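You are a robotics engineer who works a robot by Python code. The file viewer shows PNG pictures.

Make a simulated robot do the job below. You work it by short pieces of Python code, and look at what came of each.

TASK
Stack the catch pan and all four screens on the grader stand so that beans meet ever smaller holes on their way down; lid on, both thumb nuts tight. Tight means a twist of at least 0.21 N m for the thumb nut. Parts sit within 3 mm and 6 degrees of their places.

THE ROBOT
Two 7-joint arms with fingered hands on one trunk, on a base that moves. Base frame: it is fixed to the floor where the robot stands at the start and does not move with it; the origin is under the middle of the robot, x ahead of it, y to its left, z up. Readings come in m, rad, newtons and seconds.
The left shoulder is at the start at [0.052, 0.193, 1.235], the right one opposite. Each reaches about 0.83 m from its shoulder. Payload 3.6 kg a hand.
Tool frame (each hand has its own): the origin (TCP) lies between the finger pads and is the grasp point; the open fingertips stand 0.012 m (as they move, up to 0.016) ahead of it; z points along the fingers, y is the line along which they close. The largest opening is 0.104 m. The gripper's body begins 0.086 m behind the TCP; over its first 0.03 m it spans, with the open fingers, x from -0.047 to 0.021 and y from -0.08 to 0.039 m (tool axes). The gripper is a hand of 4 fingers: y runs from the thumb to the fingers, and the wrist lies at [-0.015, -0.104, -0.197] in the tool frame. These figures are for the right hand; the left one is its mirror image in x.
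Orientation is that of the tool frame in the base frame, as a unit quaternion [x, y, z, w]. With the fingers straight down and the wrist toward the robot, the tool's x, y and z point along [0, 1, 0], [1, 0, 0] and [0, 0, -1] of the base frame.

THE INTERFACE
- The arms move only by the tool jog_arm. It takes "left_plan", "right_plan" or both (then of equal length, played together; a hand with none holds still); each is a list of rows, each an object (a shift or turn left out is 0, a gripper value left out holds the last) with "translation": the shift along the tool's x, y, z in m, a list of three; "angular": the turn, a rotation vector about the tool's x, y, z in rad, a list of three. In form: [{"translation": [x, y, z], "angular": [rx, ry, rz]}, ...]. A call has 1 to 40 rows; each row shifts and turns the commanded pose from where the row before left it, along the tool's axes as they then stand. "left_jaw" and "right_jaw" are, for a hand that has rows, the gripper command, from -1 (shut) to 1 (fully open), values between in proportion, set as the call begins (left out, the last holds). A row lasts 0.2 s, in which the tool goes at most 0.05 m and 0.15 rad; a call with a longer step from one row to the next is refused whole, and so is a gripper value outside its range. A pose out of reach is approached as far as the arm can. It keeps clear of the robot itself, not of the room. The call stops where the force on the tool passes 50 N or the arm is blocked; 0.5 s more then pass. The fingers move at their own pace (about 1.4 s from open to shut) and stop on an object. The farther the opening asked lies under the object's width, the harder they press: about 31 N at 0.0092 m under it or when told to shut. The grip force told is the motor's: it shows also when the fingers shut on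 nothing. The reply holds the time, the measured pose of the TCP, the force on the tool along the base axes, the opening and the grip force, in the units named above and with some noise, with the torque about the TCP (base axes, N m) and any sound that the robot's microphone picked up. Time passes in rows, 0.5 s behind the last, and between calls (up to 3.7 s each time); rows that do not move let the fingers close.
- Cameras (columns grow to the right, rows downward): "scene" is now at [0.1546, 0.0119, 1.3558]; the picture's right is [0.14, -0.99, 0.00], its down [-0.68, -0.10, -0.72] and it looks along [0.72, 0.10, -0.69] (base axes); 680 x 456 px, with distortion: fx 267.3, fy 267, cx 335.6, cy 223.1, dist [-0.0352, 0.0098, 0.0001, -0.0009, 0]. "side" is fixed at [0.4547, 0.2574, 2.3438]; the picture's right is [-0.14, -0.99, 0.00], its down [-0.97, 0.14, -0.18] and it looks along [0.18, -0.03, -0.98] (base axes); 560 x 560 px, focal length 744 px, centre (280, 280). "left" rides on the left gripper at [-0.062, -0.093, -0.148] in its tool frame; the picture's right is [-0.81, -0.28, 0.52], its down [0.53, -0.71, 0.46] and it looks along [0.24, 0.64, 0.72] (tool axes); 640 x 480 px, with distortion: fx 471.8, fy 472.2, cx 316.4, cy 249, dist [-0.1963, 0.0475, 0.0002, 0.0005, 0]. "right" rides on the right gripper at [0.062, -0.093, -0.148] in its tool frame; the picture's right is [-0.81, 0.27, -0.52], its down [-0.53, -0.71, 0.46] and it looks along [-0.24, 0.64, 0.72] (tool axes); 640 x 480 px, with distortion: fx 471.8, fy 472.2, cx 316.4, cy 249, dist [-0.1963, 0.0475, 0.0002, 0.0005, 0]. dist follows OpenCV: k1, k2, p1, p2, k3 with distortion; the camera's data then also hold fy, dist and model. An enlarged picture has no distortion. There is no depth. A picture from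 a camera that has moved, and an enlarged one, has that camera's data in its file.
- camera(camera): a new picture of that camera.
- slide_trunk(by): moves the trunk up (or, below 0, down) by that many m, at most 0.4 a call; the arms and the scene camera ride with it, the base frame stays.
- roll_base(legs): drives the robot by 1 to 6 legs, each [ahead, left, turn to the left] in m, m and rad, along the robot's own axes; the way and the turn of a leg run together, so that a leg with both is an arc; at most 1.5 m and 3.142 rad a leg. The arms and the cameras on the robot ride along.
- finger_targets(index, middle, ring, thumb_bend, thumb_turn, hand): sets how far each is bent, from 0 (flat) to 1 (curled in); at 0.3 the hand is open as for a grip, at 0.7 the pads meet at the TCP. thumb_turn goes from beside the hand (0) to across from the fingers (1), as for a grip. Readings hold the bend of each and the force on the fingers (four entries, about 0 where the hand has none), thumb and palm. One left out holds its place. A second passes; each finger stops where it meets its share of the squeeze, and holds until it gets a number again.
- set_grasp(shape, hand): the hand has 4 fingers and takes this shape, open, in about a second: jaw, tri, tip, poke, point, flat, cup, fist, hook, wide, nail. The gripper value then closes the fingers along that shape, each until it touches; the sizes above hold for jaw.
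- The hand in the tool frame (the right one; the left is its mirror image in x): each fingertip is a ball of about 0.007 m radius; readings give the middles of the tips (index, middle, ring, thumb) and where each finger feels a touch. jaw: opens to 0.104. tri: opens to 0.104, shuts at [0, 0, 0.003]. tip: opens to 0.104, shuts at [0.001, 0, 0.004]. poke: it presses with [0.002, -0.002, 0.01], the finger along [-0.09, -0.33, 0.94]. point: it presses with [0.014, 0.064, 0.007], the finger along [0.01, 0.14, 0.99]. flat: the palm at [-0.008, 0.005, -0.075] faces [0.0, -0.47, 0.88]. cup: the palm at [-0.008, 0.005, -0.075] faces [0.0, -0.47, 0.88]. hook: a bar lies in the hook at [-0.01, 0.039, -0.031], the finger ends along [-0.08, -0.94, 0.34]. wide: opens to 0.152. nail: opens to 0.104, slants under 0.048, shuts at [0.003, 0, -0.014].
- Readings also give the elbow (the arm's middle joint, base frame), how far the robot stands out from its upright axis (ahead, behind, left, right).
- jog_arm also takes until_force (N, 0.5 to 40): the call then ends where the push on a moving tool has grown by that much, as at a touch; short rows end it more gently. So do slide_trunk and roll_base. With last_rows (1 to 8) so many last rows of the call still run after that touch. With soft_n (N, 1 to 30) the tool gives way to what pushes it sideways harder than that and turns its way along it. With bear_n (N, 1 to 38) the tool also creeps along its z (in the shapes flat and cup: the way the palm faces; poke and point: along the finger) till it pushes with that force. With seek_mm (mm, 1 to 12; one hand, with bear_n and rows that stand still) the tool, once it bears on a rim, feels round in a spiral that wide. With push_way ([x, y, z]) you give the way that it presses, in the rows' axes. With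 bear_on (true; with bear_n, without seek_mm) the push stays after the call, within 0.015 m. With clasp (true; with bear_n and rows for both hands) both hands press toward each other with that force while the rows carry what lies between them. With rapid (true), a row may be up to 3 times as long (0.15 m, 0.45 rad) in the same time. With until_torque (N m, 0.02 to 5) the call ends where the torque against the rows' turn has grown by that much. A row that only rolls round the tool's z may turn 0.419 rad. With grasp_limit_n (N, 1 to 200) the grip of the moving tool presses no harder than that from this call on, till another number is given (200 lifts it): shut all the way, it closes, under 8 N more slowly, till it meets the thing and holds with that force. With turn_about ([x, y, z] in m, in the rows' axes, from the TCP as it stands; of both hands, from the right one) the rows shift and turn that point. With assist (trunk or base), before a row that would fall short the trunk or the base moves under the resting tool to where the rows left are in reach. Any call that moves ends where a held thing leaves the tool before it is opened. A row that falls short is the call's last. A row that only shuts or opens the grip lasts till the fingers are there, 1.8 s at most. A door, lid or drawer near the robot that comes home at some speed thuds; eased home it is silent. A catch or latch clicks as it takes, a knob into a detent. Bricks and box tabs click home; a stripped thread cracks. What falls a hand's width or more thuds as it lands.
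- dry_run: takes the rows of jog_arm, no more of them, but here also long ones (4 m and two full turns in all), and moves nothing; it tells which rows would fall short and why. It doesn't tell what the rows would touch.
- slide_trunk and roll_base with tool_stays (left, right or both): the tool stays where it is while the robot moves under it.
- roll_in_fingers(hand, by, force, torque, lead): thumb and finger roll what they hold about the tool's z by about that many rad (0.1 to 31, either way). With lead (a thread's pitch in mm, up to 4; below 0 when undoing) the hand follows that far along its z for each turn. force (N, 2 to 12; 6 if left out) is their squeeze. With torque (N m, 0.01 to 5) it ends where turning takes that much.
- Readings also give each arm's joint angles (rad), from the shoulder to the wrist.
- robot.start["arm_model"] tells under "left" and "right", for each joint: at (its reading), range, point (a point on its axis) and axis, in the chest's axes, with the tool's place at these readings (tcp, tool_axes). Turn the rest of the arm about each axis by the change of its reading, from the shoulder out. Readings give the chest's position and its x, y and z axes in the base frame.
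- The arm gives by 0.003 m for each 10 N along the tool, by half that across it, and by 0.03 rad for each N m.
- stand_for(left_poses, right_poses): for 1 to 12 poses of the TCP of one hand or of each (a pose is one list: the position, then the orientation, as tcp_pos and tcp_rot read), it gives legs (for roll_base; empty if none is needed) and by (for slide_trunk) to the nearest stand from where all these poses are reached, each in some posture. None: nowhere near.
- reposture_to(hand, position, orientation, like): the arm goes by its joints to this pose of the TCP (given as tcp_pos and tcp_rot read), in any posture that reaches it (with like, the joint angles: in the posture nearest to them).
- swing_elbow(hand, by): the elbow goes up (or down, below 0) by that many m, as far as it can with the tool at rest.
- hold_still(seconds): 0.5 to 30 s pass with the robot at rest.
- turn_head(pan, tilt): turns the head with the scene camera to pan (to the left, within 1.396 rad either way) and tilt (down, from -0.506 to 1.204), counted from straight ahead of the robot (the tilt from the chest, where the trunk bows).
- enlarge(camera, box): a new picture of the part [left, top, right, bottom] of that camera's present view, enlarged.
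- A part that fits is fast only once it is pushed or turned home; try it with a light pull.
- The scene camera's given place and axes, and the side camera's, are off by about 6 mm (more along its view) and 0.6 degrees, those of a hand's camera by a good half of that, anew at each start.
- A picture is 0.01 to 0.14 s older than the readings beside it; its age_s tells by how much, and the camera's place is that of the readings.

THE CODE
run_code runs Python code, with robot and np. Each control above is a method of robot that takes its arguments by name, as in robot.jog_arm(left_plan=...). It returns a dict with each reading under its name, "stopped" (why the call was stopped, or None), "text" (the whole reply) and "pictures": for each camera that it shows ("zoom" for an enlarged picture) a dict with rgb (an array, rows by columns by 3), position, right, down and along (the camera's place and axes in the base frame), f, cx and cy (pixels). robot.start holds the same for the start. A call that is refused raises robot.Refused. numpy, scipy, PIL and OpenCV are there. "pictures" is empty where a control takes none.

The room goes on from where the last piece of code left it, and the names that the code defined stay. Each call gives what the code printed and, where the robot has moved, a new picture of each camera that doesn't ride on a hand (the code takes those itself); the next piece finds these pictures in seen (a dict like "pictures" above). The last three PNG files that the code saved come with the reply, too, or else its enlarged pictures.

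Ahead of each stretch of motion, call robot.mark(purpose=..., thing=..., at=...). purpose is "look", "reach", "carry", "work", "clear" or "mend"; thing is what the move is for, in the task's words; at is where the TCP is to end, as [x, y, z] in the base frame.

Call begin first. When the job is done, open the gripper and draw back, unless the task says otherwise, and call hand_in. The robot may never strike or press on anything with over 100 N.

Request:
begin()

```text
The code runs in /workdir/runs/start0.
time_s: 0.0
left_tcp_pos: [0.4167, 0.3043, 1.0436]
left_tcp_rot: [0.707, 0.707, 0.001, 0.0]
left_contact_force: [-0.1, 0.3, 0.5]
left_moment: [0.03, -0.01, -0.02]
left_gripper_width: 0.1036
left_grasp_force: 0.0
left_shape: jaw
left_bend: [0.3, 0.3, 0.3, 0.3, 0.97]
left_finger forces: [0.1, 0.0, 0.0, 0.0, 0.0, 0.0]
left_fingertips: [[-0.0055, 0.0583, 0.0029], [0.0111, 0.0586, 0.0038], [0.0281, 0.0602, -0.0009], [-0.0004, -0.0587, 0.0019]]
left_joint angles: [0.663, 0.693, 0.215, 2.344, 0.78, -1.927, 0.358]
left_elbow: [0.1463, 0.4, 1.0153]
right_tcp_pos: [0.4131, -0.0753, 1.0589]
right_tcp_rot: [0.707, 0.707, 0.0, 0.0]
right_contact_force: [0.3, -0.3, -0.2]
right_moment: [-0.03, 0.01, 0.0]
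right_gripper_width: 0.1034
right_grasp_force: 0.1
right_shape: jaw
right_bend: [0.3, 0.3, 0.3, 0.3, 0.97]
right_finger forces: [0.1, 0.0, 0.0, 0.0, 0.1, 0.1]
right_fingertips: [[0.0059, 0.0581, 0.0031], [-0.01, 0.0586, 0.0042], [-0.0279, 0.0585, 0.0001], [0.0001, -0.0588, 0.0014]]
right_joint angles: [1.749, 0.698, -1.278, 2.382, -2.22, 1.805, -1.634]
right_elbow: [0.3073, -0.3714, 1.1923]
trunk travel left (down, up): [-0.463, 0.074]
robot x, y, heading: [0.0016, -0.0028, -0.0]
stands out: [0.491, 0.26, 0.472, 0.441]
chest position: [0.034, 0.0004, 1.2425]
chest axes: [[0.9301, 0.0, -0.3673], [0.0, 1.0, 0.0], [0.3673, 0.0, 0.9301]]
head pan, tilt: [0.138, 0.763]
at 0 s; pictures: scene, side
```

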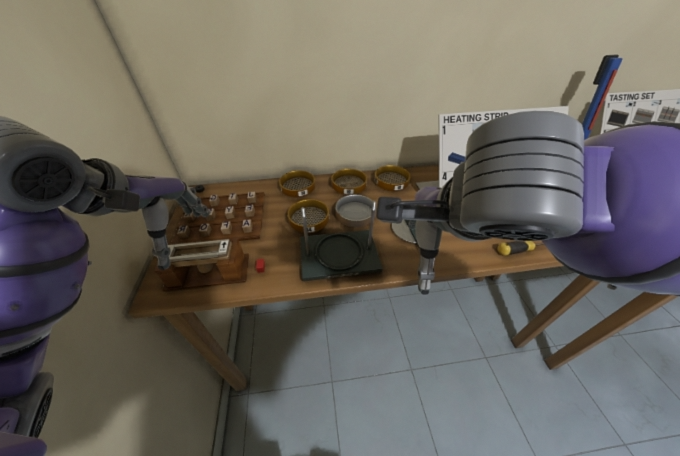

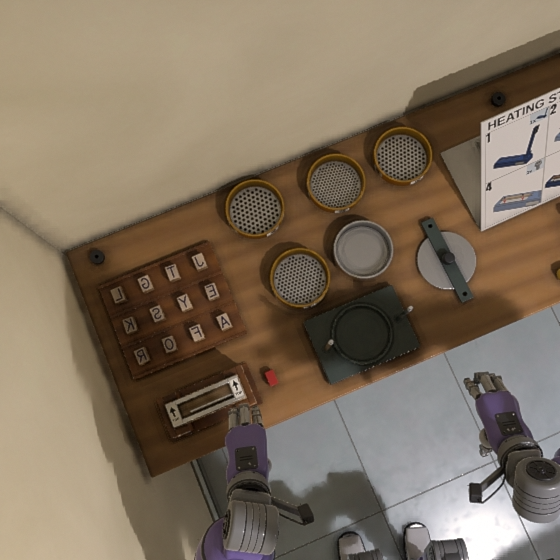

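```python
import numpy as np, cv2
from PIL import Image
print(robot.start.keys())
for k,v in robot.start['pictures'].items():
    print(k,{a:b for a,b in v.items() if a!='rgb'})
print(robot.start['arm_model'])
r=robot.enlarge(camera='side',box=[200,100,500,400])
print(r['text'])
Z1=r['pictures']['zoom']; print({a:b for a,b in Z1.items() if a!='rgb'}, Z1['rgb'].shape)
r=robot.enlarge(camera='scene',box=[260,150,440,300])
Z2=r['pictures']['zoom']; print({a:b for a,b in Z2.items() if a!='rgb'}, Z2['rgb'].shape)
```

```text
dict_keys(['stopped', 'text', 'time_s', 'left_tcp_pos', 'left_tcp_rot', 'left_contact_force', 'left_moment', 'left_gripper_width', 'left_grasp_force', 'left_shape', 'left_bend', 'left_finger forces', 'left_fingertips', 'left_joint angles', 'left_elbow', 'right_tcp_pos', 'right_tcp_rot', 'right_contact_force', 'right_moment', 'right_gripper_width', 'right_grasp_force', 'right_shape', 'right_bend', 'right_finger forces', 'right_fingertips', 'right_joint angles', 'right_elbow', 'trunk travel left (down, up)', 'robot x, y, heading', 'stands out', 'chest position', 'chest axes', 'head pan, tilt', 'pictures', 'arm_model'])
scene {'position': array([0.1546, 0.0119, 1.3558]), 'right': array([ 0.138 , -0.9904,  0.    ]), 'down': array([-0.6845, -0.0954, -0.7228]), 'along': array([ 0.7159,  0.0997, -0.6911]), 'f': 267.3, 'cx': 335.6, 'cy': 223.1, 'fy': 267.0, 'dist': array([-0.0352,  0.0098,  0.0001, -0.0009,  0.    ]), 'model': 'radial', 'age_s': 0.015}
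right {'position': array([ 0.3201, -0.0121,  1.2081]), 'right': array([ 0.2768, -0.8095,  0.5178]), 'down': array([-0.7126, -0.5344, -0.4545]), 'along': array([ 0.6446, -0.2432, -0.7248]), 'f': 471.8, 'cx': 316.4, 'cy': 249.0, 'fy': 472.2, 'dist': array([-0.1963,  0.0475,  0.0002,  0.0005,  0.    ]), 'model': 'radial', 'age_s': 0.031}
left {'position': array([0.3227, 0.2409, 1.1929]), 'right': array([-0.2742, -0.8109, -0.517 ]), 'down': array([-0.7148,  0.5315, -0.4545]), 'along': array([ 0.6433,  0.2449, -0.7254]), 'f': 471.8, 'cx': 316.4, 'cy': 249.0, 'fy': 472.2, 'dist': array([-0.1963,  0.0475,  0.0002,  0.0005,  0.    ]), 'model': 'radial', 'age_s': 0.023}
side {'position': array([0.4547, 0.2574, 2.3438]), 'right': array([-0.1388, -0.9903,  0.    ]), 'down': array([-0.9739,  0.1365, -0.1812]), 'along': array([ 0.1794, -0.0251, -0.9835]), 'f': 743.6, 'cx': 280.0, 'cy': 280.0, 'age_s': 0.086}
{'left': {'at': [0.66357, 0.69307, 0.21398, 2.34328, 0.77981, -1.92667, 0.35867], 'range': [[-1.15192, 2.96706], [-0.40143, 2.56563], [-2.56563, 2.56563], [0.03491, 2.51327], [-2.86234, 2.86234], [-2.00713, 2.00713], [-3.00197, 3.00197]], 'point': [[0.02, 0.1246, 0.0], [0.02, 0.1926, 0.0], [0.0643, 0.2524, -0.0567], [0.1878, 0.3967, -0.1684], [0.2265, 0.3831, -0.0809], [0.258, 0.3186, 0.1013], [0.3049, 0.3186, 0.0726]], 'axis': [[0.0, -1.0, 0.0], [0.7878, 0.0, 0.6159], [-0.4738, -0.6389, 0.6061], [0.5518, -0.7518, -0.3611], [-0.1608, 0.329, -0.9305], [-0.1832, -0.9364, -0.2994], [-0.8531, 0.0, 0.5218]], 'slides': [False, False, False, False, False, False, False], 'tcp': [0.4276, 0.3036, -0.0438], 'tool_axes': [[0.0, 1.0, -0.0001], [0.9301, 0.0, 0.3673], [0.3673, -0.0001, -0.9301]]}, 'right': {'at': [1.74934, 0.69831, -1.27741, 2.38272, -2.21936, 1.80502, -1.63293], 'range': [[-1.15192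, 2.96706], [-0.40143, 2.56563], [-2.56563, 2.56563], [0.03491, 2.51327], [-2.86234, 2.86234], [-2.00713, 2.00713], [-3.00197, 3.00197]], 'point': [[0.02, -0.1246, 0.0], [0.02, -0.1926, 0.0], [0.0906, -0.2528, 0.0127], [0.2713, -0.3718, 0.0539], [0.2829, -0.2797, 0.0809], [0.2505, -0.0895, 0.1146], [0.2974, -0.0896, 0.0859]], 'axis': [[0.0, -1.0, 0.0], [0.1776, 0.0, -0.9841], [0.7538, -0.6429, 0.136], [-0.353, -0.2216, 0.909], [-0.1657, 0.971, 0.1723], [-0.5206, 0.0623, -0.8515], [0.8532, -0.0009, -0.5216]], 'slides': [False, False, False, False, False, False, False], 'tcp': [0.4201, -0.0747, -0.0304], 'tool_axes': [[0.0009, 1.0, -0.0003], [0.93, -0.0007, 0.3675], [0.3675, -0.0006, -0.93]]}}
1.87 times; it has an f, cx and cy of its own
{'position': array([0.4547, 0.2574, 2.3438]), 'right': array([-0.1388, -0.9903,  0.    ]), 'down': array([-0.9739,  0.1365, -0.1812]), 'along': array([ 0.1794, -0.0251, -0.9835]), 'f': 1388.1, 'cx': 149.3, 'cy': 336.0, 'age_s': 0.086} (560, 560, 3)
{'position': array([0.1546, 0.0119, 1.3558]), 'right': array([ 0.138 , -0.9904,  0.    ]), 'down': array([-0.6845, -0.0954, -0.7228]), 'along': array([ 0.7159,  0.0997, -0.6911]), 'f': 803.7, 'cx': 295.7, 'cy': 221.9, 'age_s': 0.015} (455, 680, 3)
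at 0 s; pictures: 002_zoom.png, 003_zoom.png
```

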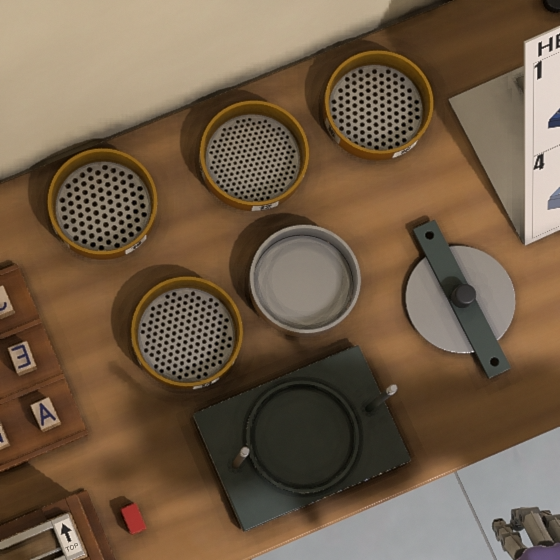

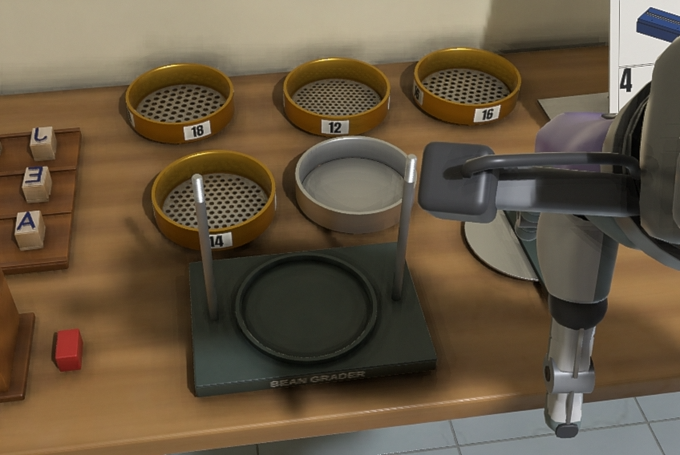

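```python
import os
def zoom(cam,box,name=None):
    r=robot.enlarge(camera=cam,box=box)
    z=r['pictures']['zoom']
    return z
Zn1=zoom('side',[50,210,144,304])
Zn2=zoom('side',[451,52,545,146])
Zn3=zoom('scene',[150,150,262,226])
```

```text
at 0 s; pictures: 004_zoom.png, 005_zoom.png, 006_zoom.png
```

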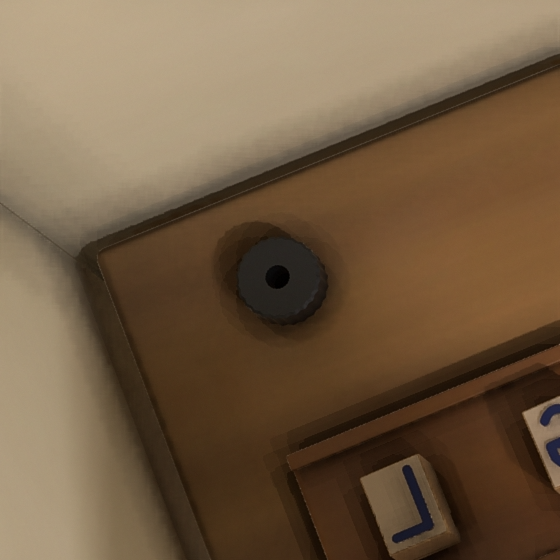

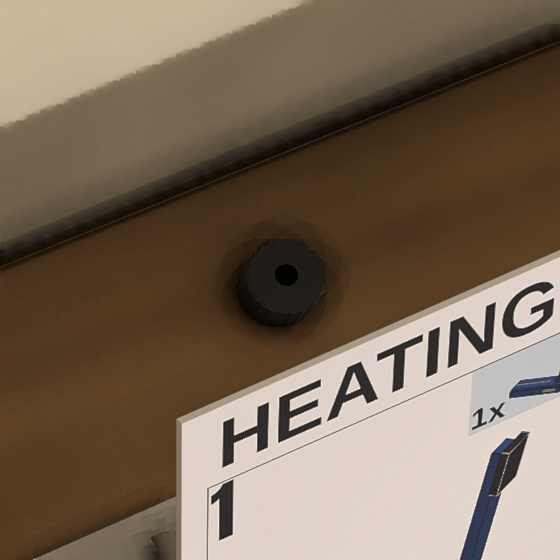

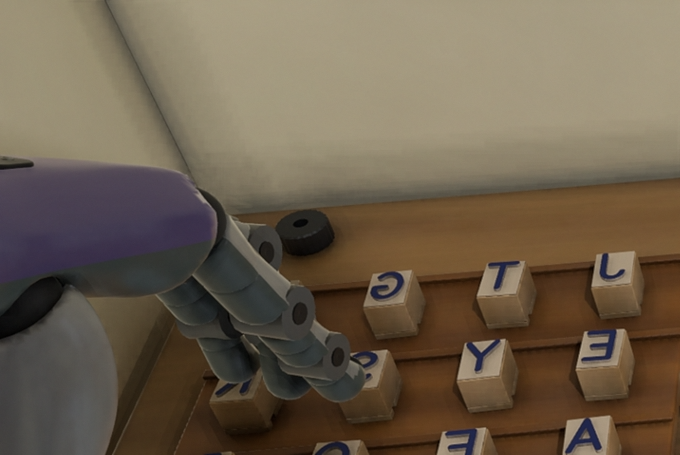

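```python
Zst=zoom('side',[298,275,423,400])
Zlid=zoom('side',[395,210,495,310])
Zsts=zoom('scene',[286,195,400,285])
```

```text
at 0 s; pictures: 007_zoom.png, 008_zoom.png, 009_zoom.png
```

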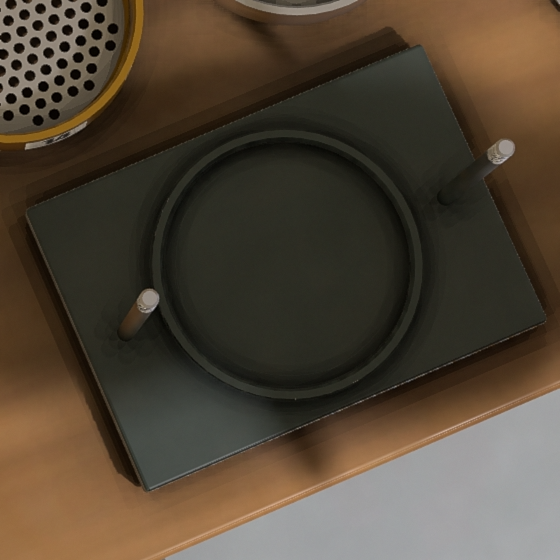

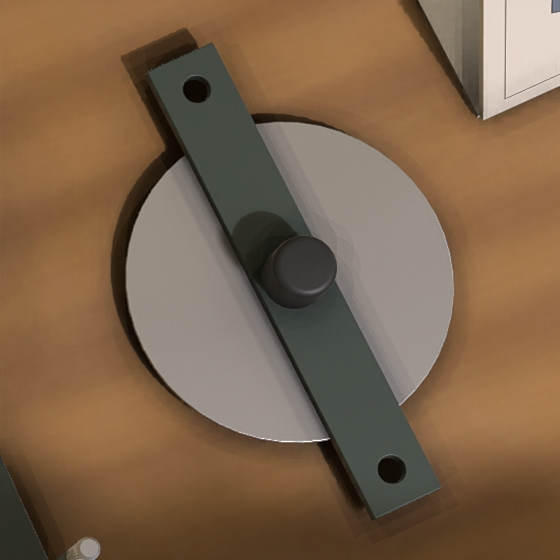

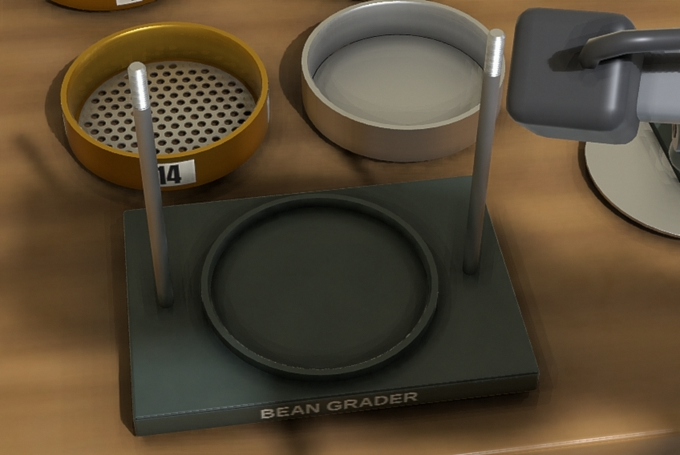

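```python
for c in ['left','right']:
    r=robot.camera(camera=c)
    Image.fromarray(r['pictures'][c]['rgb']).save(f'{c}0.png')
    globals()['P_'+c+'0']=r['pictures'][c]
print(r['text'])
```

```text
taken
at 0 s; pictures: left0.png, right0.png
```

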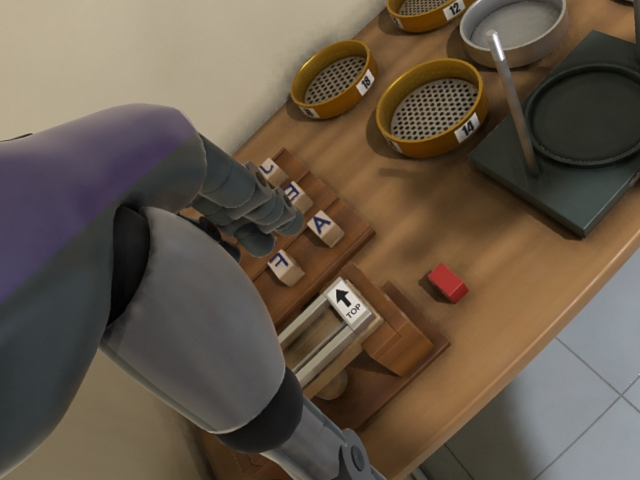

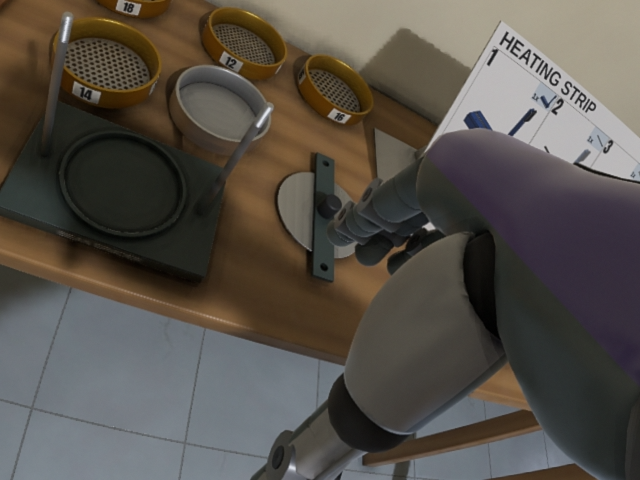

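```python
Zs_a=zoom('side',[215,168,345,298+20-20])
Zs_b=zoom('side',[298,118,440,260])
Zs_c=zoom('scene',[270,155,420,245])
```

```text
at 0 s; pictures: 012_zoom.png, 013_zoom.png, 014_zoom.png
```

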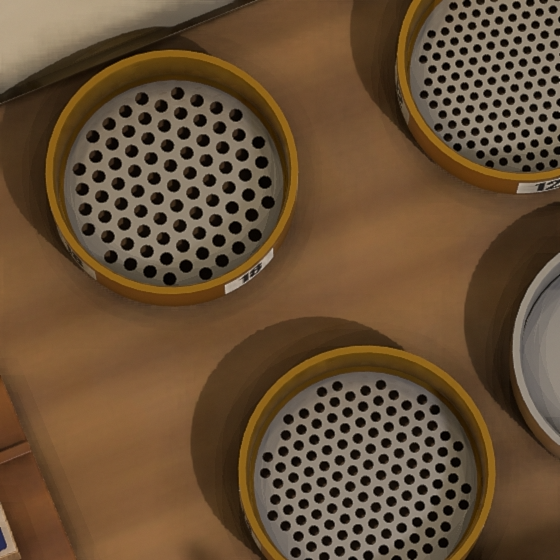

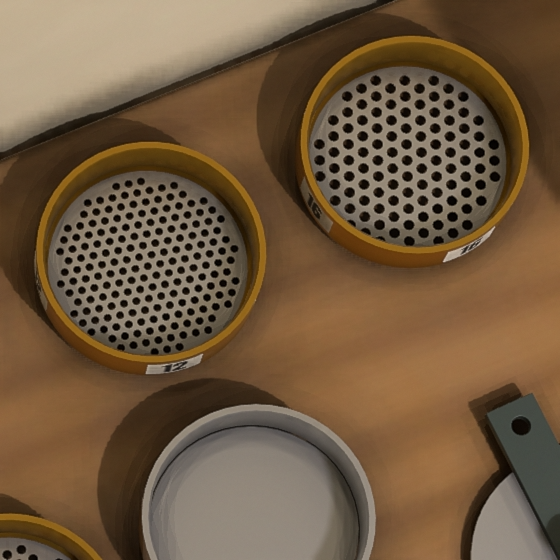

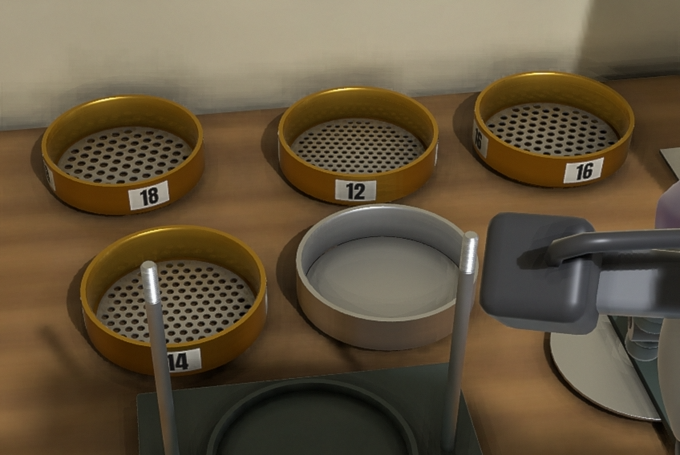

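```python
Zr_a=zoom('right',[0,0,300,290])
Zr_b=zoom('right',[250,130,400,300])
Zl_a=zoom('left',[360,0,640,250])
for z in (Zr_a,Zr_b,Zl_a): print({a:b for a,b in z.items() if a!='rgb'}, z['rgb'].shape)
```

```text
{'position': array([ 0.3201, -0.0121,  1.2081]), 'right': array([ 0.2768, -0.8095,  0.5178]), 'down': array([-0.7126, -0.5344, -0.4545]), 'along': array([ 0.6446, -0.2432, -0.7248]), 'f': 669.2, 'cx': 560.1, 'cy': 415.7, 'age_s': 0.031} (480, 640, 3)
{'position': array([ 0.3201, -0.0121,  1.2081]), 'right': array([ 0.2768, -0.8095,  0.5178]), 'down': array([-0.7126, -0.5344, -0.4545]), 'along': array([ 0.6446, -0.2432, -0.7248]), 'f': 1312.8, 'cx': 295.3, 'cy': 337.0, 'age_s': 0.031} (480, 640, 3)
{'position': array([0.3227, 0.2409, 1.1929]), 'right': array([-0.2742, -0.8109, -0.517 ]), 'down': array([-0.7148,  0.5315, -0.4545]), 'along': array([ 0.6433,  0.2449, -0.7254]), 'f': 768.6, 'cx': -3.5, 'cy': 478.1, 'age_s': 0.023} (480, 640, 3)
at 0 s; pictures: 015_zoom.png, 016_zoom.png, 017_zoom.png
```

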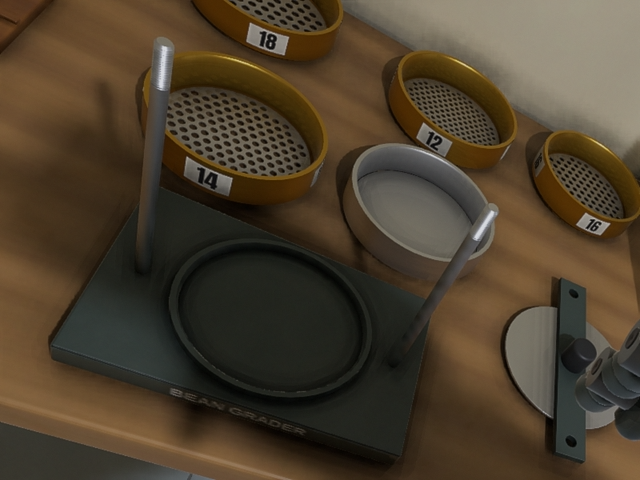

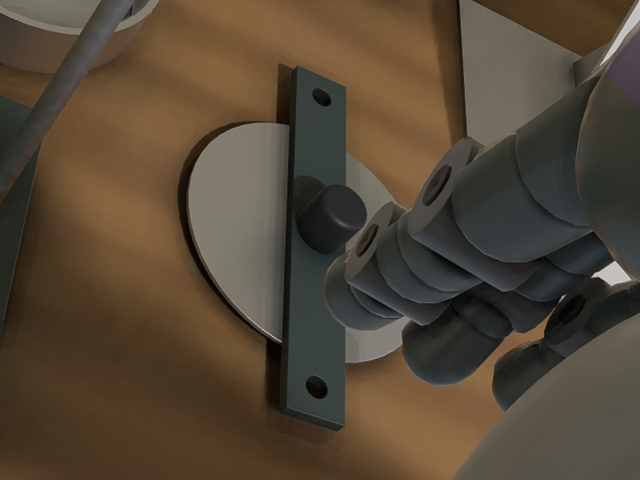

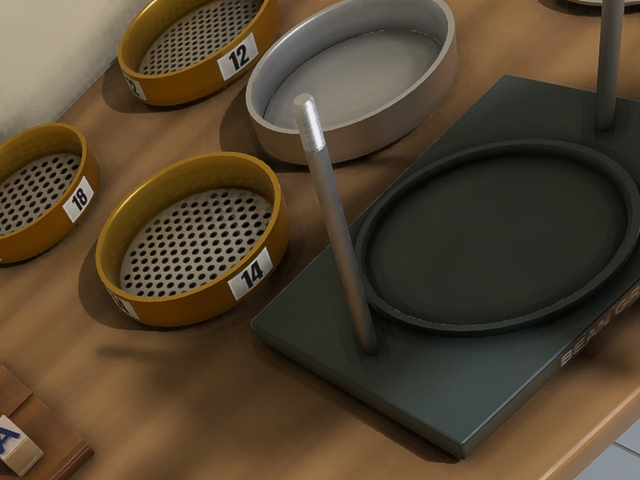

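```python
from scipy.spatial.transform import Rotation as Rot
from scipy.optimize import least_squares
np.set_printoptions(precision=4,suppress=True,linewidth=160)
def camR(P):
    R=np.array([P['right'],P['down'],P['along']],float)
    u,s,vt=np.linalg.svd(R); return u@vt
def Kof(P): return np.array([[P['f'],0,P['cx']],[0,P.get('fy',P['f']),P['cy']],[0,0,1.]])
def proj(P,X):
    X=np.atleast_2d(np.array(X,float)); c=(X-P['position'])@camR(P).T
    x=c[:,0]/c[:,2]; y=c[:,1]/c[:,2]
    if 'dist' in P and P['dist'] is not None:
        k1,k2,p1,p2,k3=P['dist']; r2=x*x+y*y; d=1+k1*r2+k2*r2**2+k3*r2**3
        x,y=x*d+2*p1*x*y+p2*(r2+2*x*x), y*d+p1*(r2+2*y*y)+2*p2*x*y
    return np.c_[P['f']*x+P['cx'],P.get('fy',P['f'])*y+P['cy']]
def ray(P,uv):
    uv=np.array(uv,float)
    if 'dist' in P and P['dist'] is not None:
        n=cv2.undistortPointsIter(uv.reshape(1,1,2),Kof(P),np.array(P['dist'],float),None,None,(3,50,1e-9)).ravel()
    else: n=np.array([(uv[0]-P['cx'])/P['f'],(uv[1]-P['cy'])/P['f']])
    d=camR(P).T@np.array([n[0],n[1],1]); return d/np.linalg.norm(d)
def onz(P,uv,z):
    d=ray(P,uv); o=np.array(P['position']); return o+d*(z-o[2])/d[2]
def tri(obs):
    A=np.zeros((3,3)); b=np.zeros(3)
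    for P,uv in obs:
        d=ray(P,uv); M=np.eye(3)-np.outer(d,d); A+=M; b+=M@P['position']
    X=np.linalg.solve(A,b)
    res=[np.linalg.norm(np.cross(ray(P,uv),X-P['position'])) for P,uv in obs]
    return X,np.array(res)
pts={
'rodLtop':[(Zst,(148,298)),(Zsts,(136,66)),(Zr_a,(163,43)),(Zl_a,(303,99))],
'rodRtop':[(Zst,(505,148)),(Zsts,(496,33)),(Zr_a,(492.5,208))],
'cFL':[(Zst,(146,490)),(Zsts,(133,418)),(Zr_a,(50,345)),(Zl_a,(463,445))],
'cBL':[(Zst,(26,210)),(Zsts,(123,211)),(Zl_a,(251,321))],
'cBR':[(Zst,(420,45)),(Zl_a,(506,75))],
'cFR':[(Zst,(546,319)),(Zsts,(539,372)),(Zr_a,(402,456))],
'holeFar':[(Zlid,(196.5,88.5)),(Zr_b,(321.5,97.5))],
'holeNear':[(Zlid,(391.5,468.5)),(Zr_b,(316.5,386.5))],
'nutL':[(Zn1,(277.5,276.5)),(Zn3,(302,222))],
}
for k,o in pts.items(): print(k,*tri(o))
```

```text
rodLtop [0.5765 0.1433 0.9848] [0.0027 0.0017 0.0033 0.0045]
rodRtop [ 0.6173 -0.0094  0.9841] [0.0004 0.0016 0.0017]
cFL [0.5058 0.1436 0.8232] [0.0034 0.0033 0.0026 0.0011]
cBL [0.6397 0.1802 0.8245] [0.0025 0.0029 0.0025]
cBR [ 0.6882 -0.0086  0.8304] [0.0001 0.0001]
cFR [ 0.5556 -0.0468  0.828 ] [0.002  0.0022 0.0028]
holeFar [ 0.805  -0.1127  0.8156] [0. 0.]
holeNear [ 0.6511 -0.1587  0.8179] [0.0004 0.0004]
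nutL [0.8414 0.5937 0.8043] [0.0025 0.0025]
at 0 s; pictures: none, as the robot has not moved
```

```python
S0=robot.start['pictures']['side']; C0=robot.start['pictures']['scene']
Image.fromarray(cv2.resize(S0['rgb'],None,fx=2,fy=2,interpolation=cv2.INTER_CUBIC)).save('side2.png')
Image.fromarray(cv2.resize(C0['rgb'],None,fx=2,fy=2,interpolation=cv2.INTER_CUBIC)).save('scene2.png')
Zcard=zoom('side',[400,60,560,260])
Image.fromarray(Zcard['rgb']).save('card.png')
```

```text
at 0 s; pictures: side2.png, scene2.png, card.png
```

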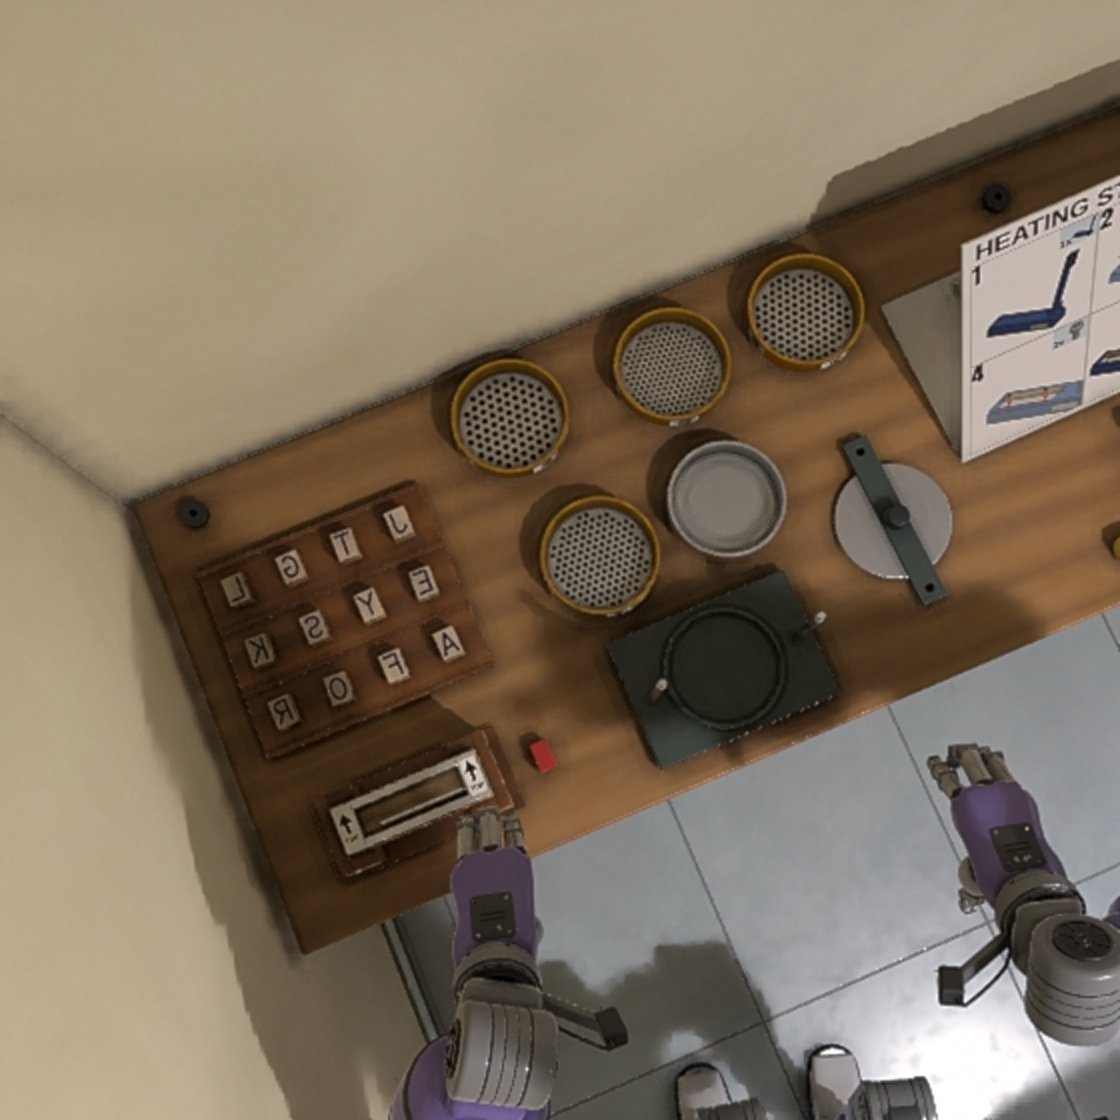

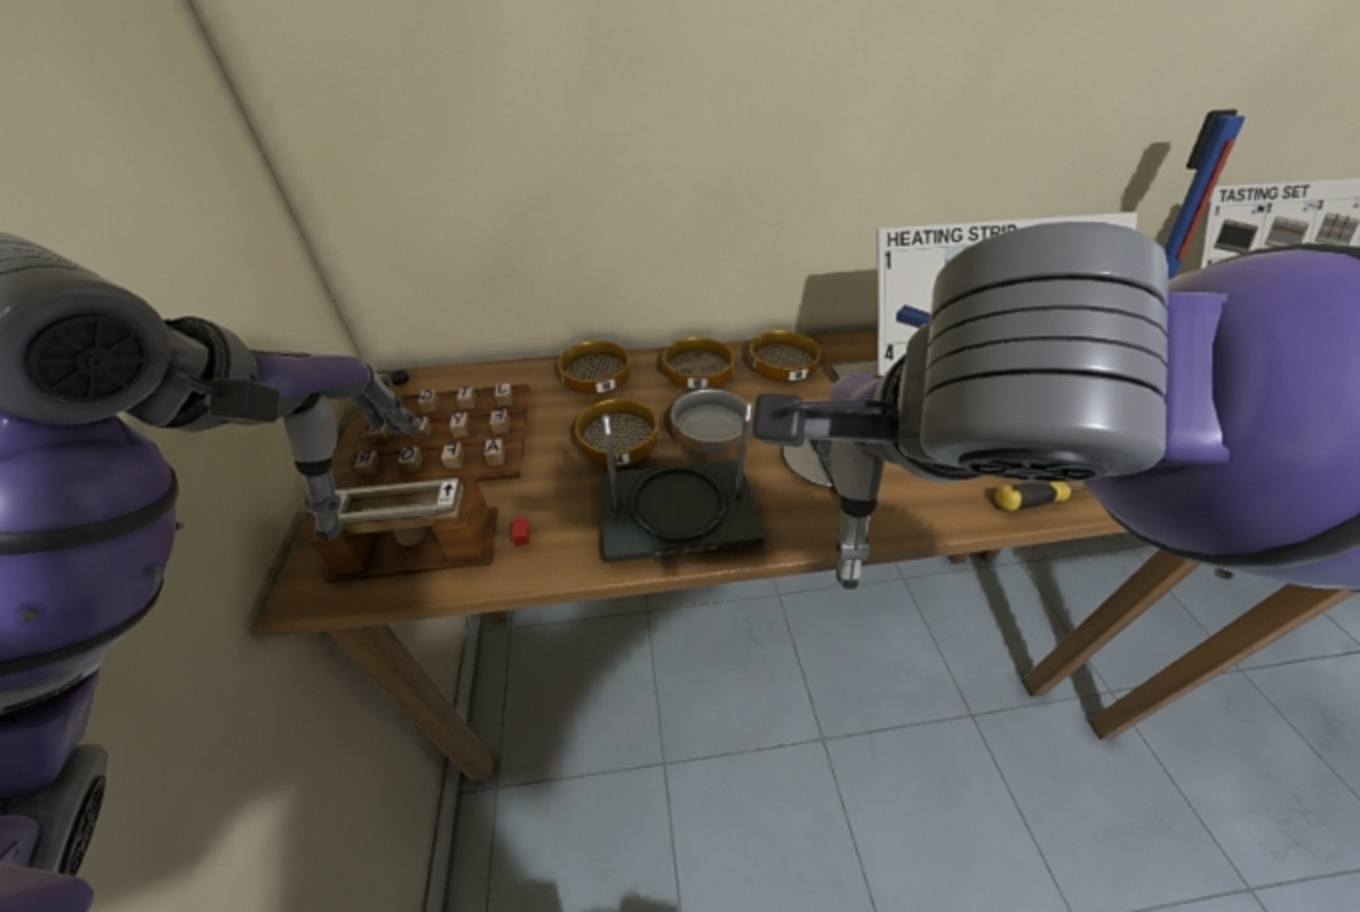

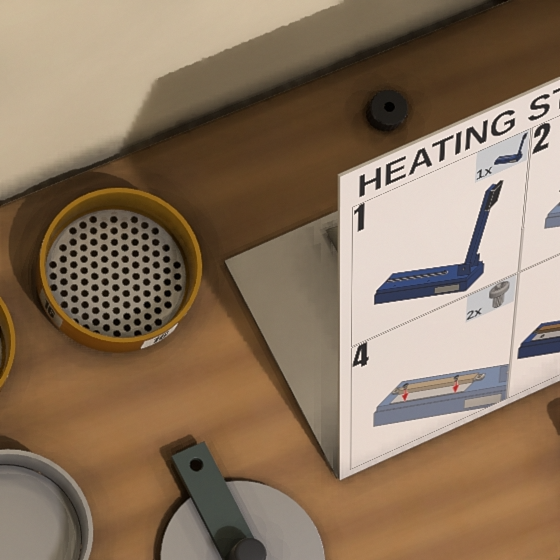

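```python
h=lambda p:((p[0]-0.5)/2,(p[1]-0.5)/2)
zt=0.805
A={}
A['tabFL']=tri([(S0,h((303,952))),(C0,h((254,628)))]); print(A['tabFL'])
A['cardTL']=tri([(Zcard,(339,174)),(C0,h((878,229))),(P_right0,(500,21))]); print('cardTL',A['cardTL'])
for n,(P,uv) in dict(tabBL=(Zn1,(98,257)),tabFL=(S0,h((303,952))),tabF2=(S0,h((1119,608))),tabB2=(Zn2,(559,57)),wall1=(Zn2,(559,45)),wall0=(Zn1,(80,252)),
    cardFL=(Zcard,(341,477)),cardBL=(Zcard,(225,260)),nutR=(Zn2,(286,274))).items():
    A[n]=onz(P,uv,zt if 'nut' not in n else 0.82); print(n,A[n])
d=A['tabF2']-A['tabFL']; print(np.degrees(np.arctan2(d[0],-d[1])))
d=A['tabB2']-A['tabBL']; print(np.degrees(np.arctan2(d[0],-d[1])))
th=np.radians(15.0)
U=np.array([np.cos(th),np.sin(th),0]); V=np.array([-np.sin(th),np.cos(th),0]); Z=np.array([0,0,1.])
def uv_(X): X=np.array(X); return np.array([X@U,X@V,X[2]])
def W(u,v,z): return u*U+v*V+z*Z
for n in A:
    X=A[n][0] if isinstance(A[n],tuple) else A[n]
    print(n,uv_(X))
rc=dict(s18=(510,416),s12=(672,364),s16=(806,310),s14=(600,553),pan=(727,498))
for n,p in rc.items(): print(n,onz(S0,h(p),0.835),uv_(onz(S0,h(p),0.835)))
for k,o in pts.items(): print(k,uv_(tri(o)[0]))
print('nutL',uv_(onz(Zn1,(277.5,276.5),0.82)))
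print('robot',uv_([0,0,0]))
```

```text
(array([0.3766, 0.5317, 0.7852]), array([0.0022, 0.0022]))
cardTL (array([ 0.9262, -0.174 ,  1.0666]), array([0.0035, 0.0041, 0.0016]))
tabBL [0.8555 0.658  0.805 ]
tabFL [0.3757 0.5294 0.805 ]
tabF2 [ 0.6043 -0.3534  0.805 ]
tabB2 [ 1.143  -0.4339  0.805 ]
wall1 [ 1.1477 -0.4349  0.805 ]
wall0 [0.8582 0.6642 0.805 ]
cardFL [ 0.7823 -0.2225  0.805 ]
cardBL [ 0.9652 -0.1659  0.805 ]
nutR [ 1.0663 -0.3108  0.82  ]
14.51844511529428
14.74866648013179
tabFL [0.4999 0.4141 0.805 ]
cardTL [ 0.8496 -0.4078  1.0666]
tabBL [0.9967 0.4142 0.805 ]
tabF2 [ 0.4923 -0.4978  0.805 ]
tabB2 [ 0.9917 -0.7149  0.805 ]
wall1 [ 0.996  -0.7171  0.805 ]
wall0 [1.0009 0.4194 0.805 ]
cardFL [ 0.698  -0.4174  0.805 ]
cardBL [ 0.8894 -0.4101  0.805 ]
nutR [ 0.9495 -0.5762  0.82  ]
s18 [0.8902 0.25   0.835 ] [0.9245 0.0111 0.835 ]
s12 [0.9228 0.0728 0.835 ] [ 0.9102 -0.1685  0.835 ]
s16 [ 0.9622 -0.0776  0.835 ] [ 0.9094 -0.324   0.835 ]
s14 [0.7321 0.1774 0.835 ] [ 0.7531 -0.0182  0.835 ]
pan [0.7714 0.0383 0.835 ] [ 0.755  -0.1627  0.835 ]
rodLtop [ 0.594  -0.0108  0.9848]
rodRtop [ 0.5938 -0.1689  0.9841]
cFL [0.5257 0.0078 0.8232]
cBL [0.6645 0.0085 0.8245]
cBR [ 0.6625 -0.1864  0.8304]
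cFR [ 0.5246 -0.189   0.828 ]
holeFar [ 0.7484 -0.3172  0.8156]
holeNear [ 0.5878 -0.3219  0.8179]
nutL [0.9664 0.3557 0.8043]
nutL [0.9606 0.3557 0.82  ]
robot [0. 0. 0.]
at 0 s; pictures: none, as the robot has not moved
```

```python
AM=robot.start['arm_model']
def rv(v): return Rot.from_rotvec(v).as_matrix()
def _rod(a,t):
    K=np.array([[0,-a[2],a[1]],[a[2],0,-a[0]],[-a[1],a[0],0]]); return np.eye(3)+np.sin(t)*K+(1-np.cos(t))*K@K
_M={}
for hd in ('left','right'):
    m=AM[hd]; ax=np.array(m['axis']); ax/=np.linalg.norm(ax,axis=1)[:,None]
    T=np.array(m['tool_axes']); 
    _M[hd]=dict(at=np.array(m['at']),pt=np.array(m['point']),ax=ax,tcp=np.array(m['tcp']),T=T,rng=np.array(m['range']))
CH0=(np.array(robot.start['chest position']),np.array(robot.start['chest axes']).T)
print(CH0[1]@_M['left']['T'].T, CH0[1]@_M['left']['T'])
def fk(hd,q,ch):
    m=_M[hd]; R=np.eye(3); p=np.zeros(3); P=[];Ax=[]
    for i in range(7):
        P.append(R@m['pt'][i]+p); Ax.append(R@m['ax'][i])
        Ri=_rod(m['ax'][i],q[i]-m['at'][i]); p=p+R@(m['pt'][i]-Ri@m['pt'][i]); R=R@Ri
    cp,cR=ch
    return cp+cR@(R@m['tcp']+p), cR@R@m['T'].T, np.array(P)@cR.T+cp, np.array(Ax)@cR.T
for hd in ('left','right'):
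    p,R,P,Ax=fk(hd,_M[hd]['at'],CH0); print(p,R,P,Ax,sep='\n')
    print(np.linalg.norm(P[3]-P[1]),np.linalg.norm(P[5]-P[3]))
def Rtool(yaw_deg,lean=0,pitch=0):
    # yaw from U, to the left; lean about tool y; pitch about tool x
    a=th+np.radians(yaw_deg); y=np.array([np.cos(a),np.sin(a),0]); z=np.array([0,0,-1.]); x=np.cross(y,z)
    return np.c_[x,y,z]@rv([0,np.radians(lean),0])@rv([np.radians(pitch),0,0])
def pose(p,R): return list(map(float,p))+list(map(float,Rot.from_matrix(R).as_quat()))
for nm,kw in dict(
  Lall=dict(left_poses=[pose(W(.755,-.163,.82),Rtool(-45)),pose(W(.91,-.1685,.82),Rtool(-70)),pose(W(.91,-.324,.82),Rtool(-70)),pose(W(.924,.011,.82),Rtool(-80)),pose(W(.594,-.09,1.03),Rtool(-15)),pose(W(.594,-.09,.84),Rtool(-15))]),
  Rall=dict(right_poses=[pose(W(.755,-.163,.82),Rtool(45)),pose(W(.91,-.1685,.82),Rtool(70)),pose(W(.924,.011,.82),Rtool(80)),pose(W(.594,-.09,1.03),Rtool(15)),pose(W(.594,-.09,.84),Rtool(15))]),
  nutR=dict(left_poses=[pose(W(.95,-.576,.81),Rtool(-75))]),
  nutL=dict(left_poses=[pose(W(.96,.356,.81),Rtool(20))])).items():
    r=robot.stand_for(**kw); print(nm,r['text'])
```

```text
[[-0.      1.     -0.    ]
 [ 1.      0.     -0.0001]
 [-0.0001  0.     -1.    ]] [[ 0.1349  0.9301 -0.3417]
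 [ 0.9301  0.      0.3673]
 [ 0.3416 -0.3674 -0.865 ]]
[0.4156 0.304  1.0447]
[[-0.      1.     -0.    ]
 [ 1.      0.     -0.0001]
 [-0.0001  0.     -1.    ]]
[[0.0526 0.125  1.2352]
 [0.0526 0.193  1.2352]
 [0.073  0.2528 1.1661]
 [0.1468 0.3971 1.0169]
 [0.215  0.3835 1.0841]
 [0.3112 0.319  1.242 ]
 [0.3443 0.319  1.198 ]]
[[ 0.     -1.      0.    ]
 [ 0.959   0.      0.2835]
 [-0.2181 -0.6389  0.7377]
 [ 0.3806 -0.7518 -0.5385]
 [-0.4914  0.329  -0.8064]
 [-0.2804 -0.9364 -0.2112]
 [-0.6018  0.      0.7986]]
0.3133240245777843 0.2894224852515592
[ 0.4136 -0.0743  1.0599]
[[ 0.0007  1.      0.0002]
 [ 1.     -0.0007 -0.0006]
 [-0.0006  0.0002 -1.    ]]
[[ 0.0526 -0.1242  1.2352]
 [ 0.0526 -0.1922  1.2352]
 [ 0.1229 -0.2524  1.221 ]
 [ 0.3061 -0.3714  1.193 ]
 [ 0.3268 -0.2793  1.2138]
 [ 0.3091 -0.0891  1.2571]
 [ 0.3422 -0.0892  1.2132]]
[[ 0.     -1.      0.    ]
 [-0.1963  0.     -0.9805]
 [ 0.7511 -0.6429 -0.1504]
 [ 0.0056 -0.2216  0.9751]
 [-0.0908  0.971   0.2211]
 [-0.797   0.0623 -0.6008]
 [ 0.602  -0.0009 -0.7985]]
0.3133196922195763 0.2895002601889832
Lall legs: [[0.525, -0.3, 0.0], [0.0, 0.0, -0.262]]
by: -0.1
Rall legs: [[0.225, 0.075, 0.0], [0.0, 0.0, 1.047]]
by: -0.4
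nutR legs: [[0.525, -0.225, 0.0]]
by: -0.1
nutL legs: [[0.3, 0.075, 0.0]]
by: -0.1
at 0 s; pictures: scene, side
```

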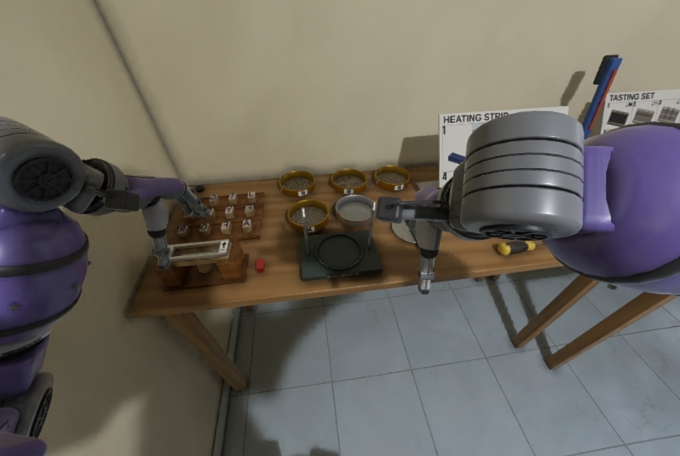

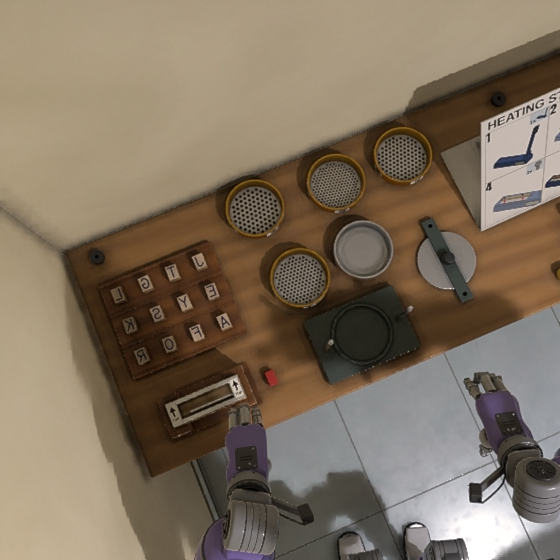

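```python
Zf=zoom('side',[300,400,460,560])
Zlh=zoom('side',[180,390,350,560])
Zrh=zoom('side',[420,360,560,530])
print(onz(S0,(350,533),0.05),onz(S0,(414,523),0.05))
for zz in (0.3,0.45,0.6): print(onz(S0,(450,540),zz))
```

```text
[0.0925 0.0996 0.05  ] [ 0.0942 -0.0923  0.05  ]
[ 0.0782 -0.1405  0.3   ]
[ 0.1058 -0.1113  0.45  ]
[ 0.1335 -0.0821  0.6   ]
at 0 s; pictures: 024_zoom.png, 025_zoom.png, 026_zoom.png
```

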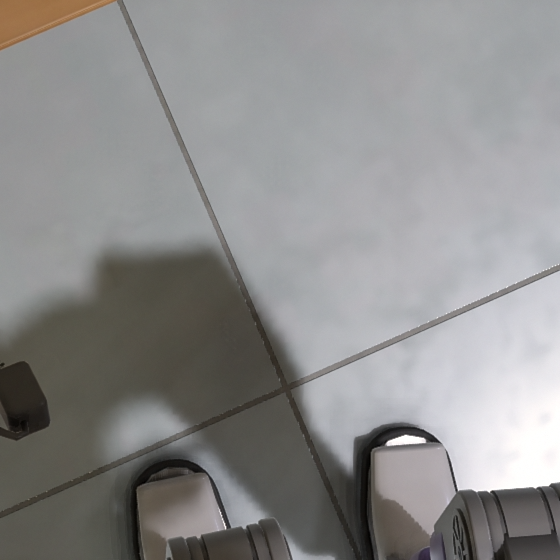

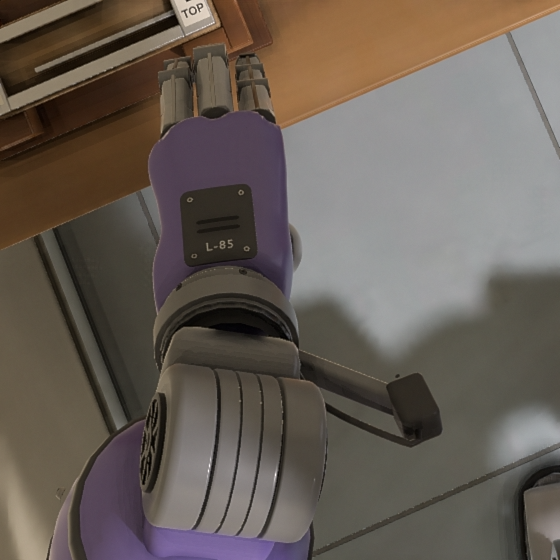

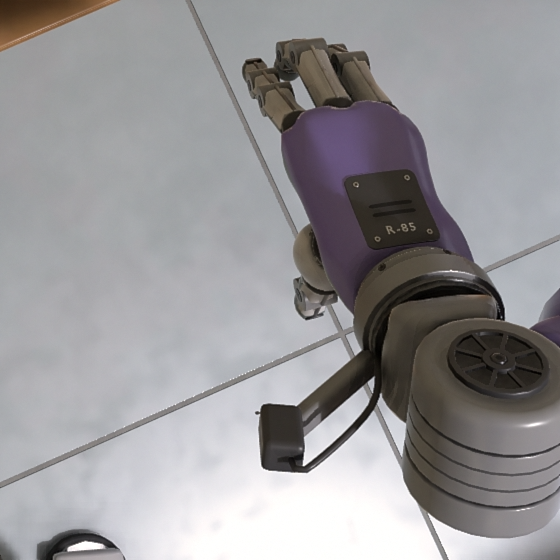

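```python
def chest_for(bu,bv,head_deg,dz=0,dx=0):
    a=th+np.radians(head_deg); Rz=rv([0,0,a])
    return (W(bu,bv,0)+Rz@(CH0[0]+np.array([dx,0,dz])), Rz@CH0[1])
def ik(hd,p,R,ch,q0,it=60,center=0.3):
    m=_M[hd]; q=np.array(q0,float); lo,hi=m['rng'].T; mid=(lo+hi)/2; half=(hi-lo)/2
    for k in range(it):
        pp,RR,P,Ax=fk(hd,q,ch)
        e=np.r_[p-pp,0.3*Rot.from_matrix(R@RR.T).as_rotvec()]
        J=np.r_[np.cross(Ax,pp-P).T,0.3*Ax.T]
        Jp=J.T@np.linalg.inv(J@J.T+1e-4*np.eye(6))
        s=(q-mid)/half; g=-(s**5)*center if k<it-8 else 0*s
        dq=Jp@e+(np.eye(7)-Jp@J)@g
        n=np.abs(dq).max(); 
        if n>0.3: dq*=0.3/n
        q=np.clip(q+dq,lo,hi)
        if n<1e-4: break
    pp,RR,P,Ax=fk(hd,q,ch)
    err=np.linalg.norm(np.r_[p-pp,0.3*Rot.from_matrix(R@RR.T).as_rotvec()])
    return q,err,np.min(np.minimum(q-lo,hi-q)),P
LP=dict(pan=(W(.755,-.163,.82),Rtool(-50)),stlow=(W(.594,-.09,.845),Rtool(-25)),sthi=(W(.594,-.09,1.02),Rtool(-25)),s12=(W(.91,-.1685,.82),Rtool(-60)),s14=(W(.753,-.018,.82),Rtool(-30)),
  s16=(W(.91,-.324,.82),Rtool(-60)),s18=(W(.924,.011,.82),Rtool(-75)),lid=(W(.668,-.32,.83),Rtool(-70)),lidp=(W(.594,-.09,1.03),Rtool(20)))
import time; t=time.time()
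for bu in (0.28,0.33,0.38):
  for bv in (-0.1,-0.2,-0.3):
    for hdg in (0,-15):
        ch=chest_for(bu,bv,hdg); q=_M['left']['at']; out=[]
        for k,(p,R) in LP.items():
            q1,e,mg,P=ik('left',p,R,ch,q,it=40); out.append(f"{k}:{'X%.3f'%e if e>0.002 else '%.2f'%mg}")
        print(bu,bv,hdg,' '.join(out))
print(time.time()-t)
```

```text
0.28 -0.1 0 pan:0.66 stlow:0.17 sthi:X0.046 s12:0.16 s14:0.65 s16:X0.085 s18:X0.018 lid:0.37 lidp:0.06
0.28 -0.1 -15 pan:0.68 stlow:0.04 sthi:X0.137 s12:0.69 s14:0.47 s16:X0.018 s18:0.76 lid:0.61 lidp:X0.067
0.28 -0.2 0 pan:0.77 stlow:0.07 sthi:X0.116 s12:0.52 s14:0.65 s16:X0.026 s18:X0.028 lid:0.63 lidp:X0.083
0.28 -0.2 -15 pan:0.58 stlow:X0.023 sthi:X0.226 s12:0.86 s14:0.50 s16:0.56 s18:0.55 lid:0.57 lidp:X0.162
0.28 -0.3 0 pan:0.76 stlow:0.10 sthi:X0.092 s12:0.67 s14:0.77 s16:0.40 s18:X0.052 lid:0.59 lidp:X0.140
0.28 -0.3 -15 pan:0.58 stlow:0.02 sthi:X0.139 s12:0.86 s14:0.64 s16:0.77 s18:X0.023 lid:0.41 lidp:X0.238
0.33 -0.1 0 pan:0.70 stlow:0.07 sthi:X0.115 s12:0.48 s14:0.47 s16:X0.098 s18:0.71 lid:0.39 lidp:X0.052
0.33 -0.1 -15 pan:0.52 stlow:X0.018 sthi:X0.198 s12:0.78 s14:0.31 s16:0.41 s18:0.79 lid:0.60 lidp:X0.082
0.33 -0.2 0 pan:0.58 stlow:X0.022 sthi:X0.222 s12:0.68 s14:0.48 s16:0.33 s18:0.65 lid:0.61 lidp:X0.148
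0.33 -0.2 -15 pan:0.41 stlow:X0.072 sthi:X0.458 s12:0.91 s14:0.34 s16:0.66 s18:0.71 lid:0.43 lidp:X0.203
0.33 -0.3 0 pan:0.57 stlow:X0.002 sthi:X0.170 s12:0.82 s14:0.59 s16:0.57 s18:X0.013 lid:0.43 lidp:X0.267
0.33 -0.3 -15 pan:0.41 stlow:X0.027 sthi:X0.199 s12:0.88 s14:0.49 s16:0.86 s18:0.60 lid:0.27 lidp:X0.494
0.38 -0.1 0 pan:0.55 stlow:0.00 sthi:X0.173 s12:0.58 s14:0.32 s16:0.14 s18:0.80 lid:0.40 lidp:X0.069
0.38 -0.1 -15 pan:0.38 stlow:X0.039 sthi:X0.150 s12:0.83 s14:0.18 s16:0.50 s18:0.82 lid:0.58 lidp:X0.096
0.38 -0.2 0 pan:0.42 stlow:X0.069 sthi:X0.443 s12:0.78 s14:0.32 s16:0.46 s18:0.72 lid:0.47 lidp:X0.182
0.38 -0.2 -15 pan:0.26 stlow:X0.103 sthi:X0.401 s12:0.86 s14:0.21 s16:0.72 s18:0.76 lid:0.32 lidp:X0.226
0.38 -0.3 0 pan:0.40 stlow:X0.043 sthi:X0.241 s12:0.87 s14:0.44 s16:0.67 s18:0.62 lid:0.29 lidp:X0.476
0.38 -0.3 -15 pan:0.27 stlow:X0.050 sthi:X0.232 s12:0.86 s14:0.36 s16:0.90 s18:0.66 lid:0.14 lidp:X0.358
3.403007984161377
at 0 s; pictures: none, as the robot has not moved
```

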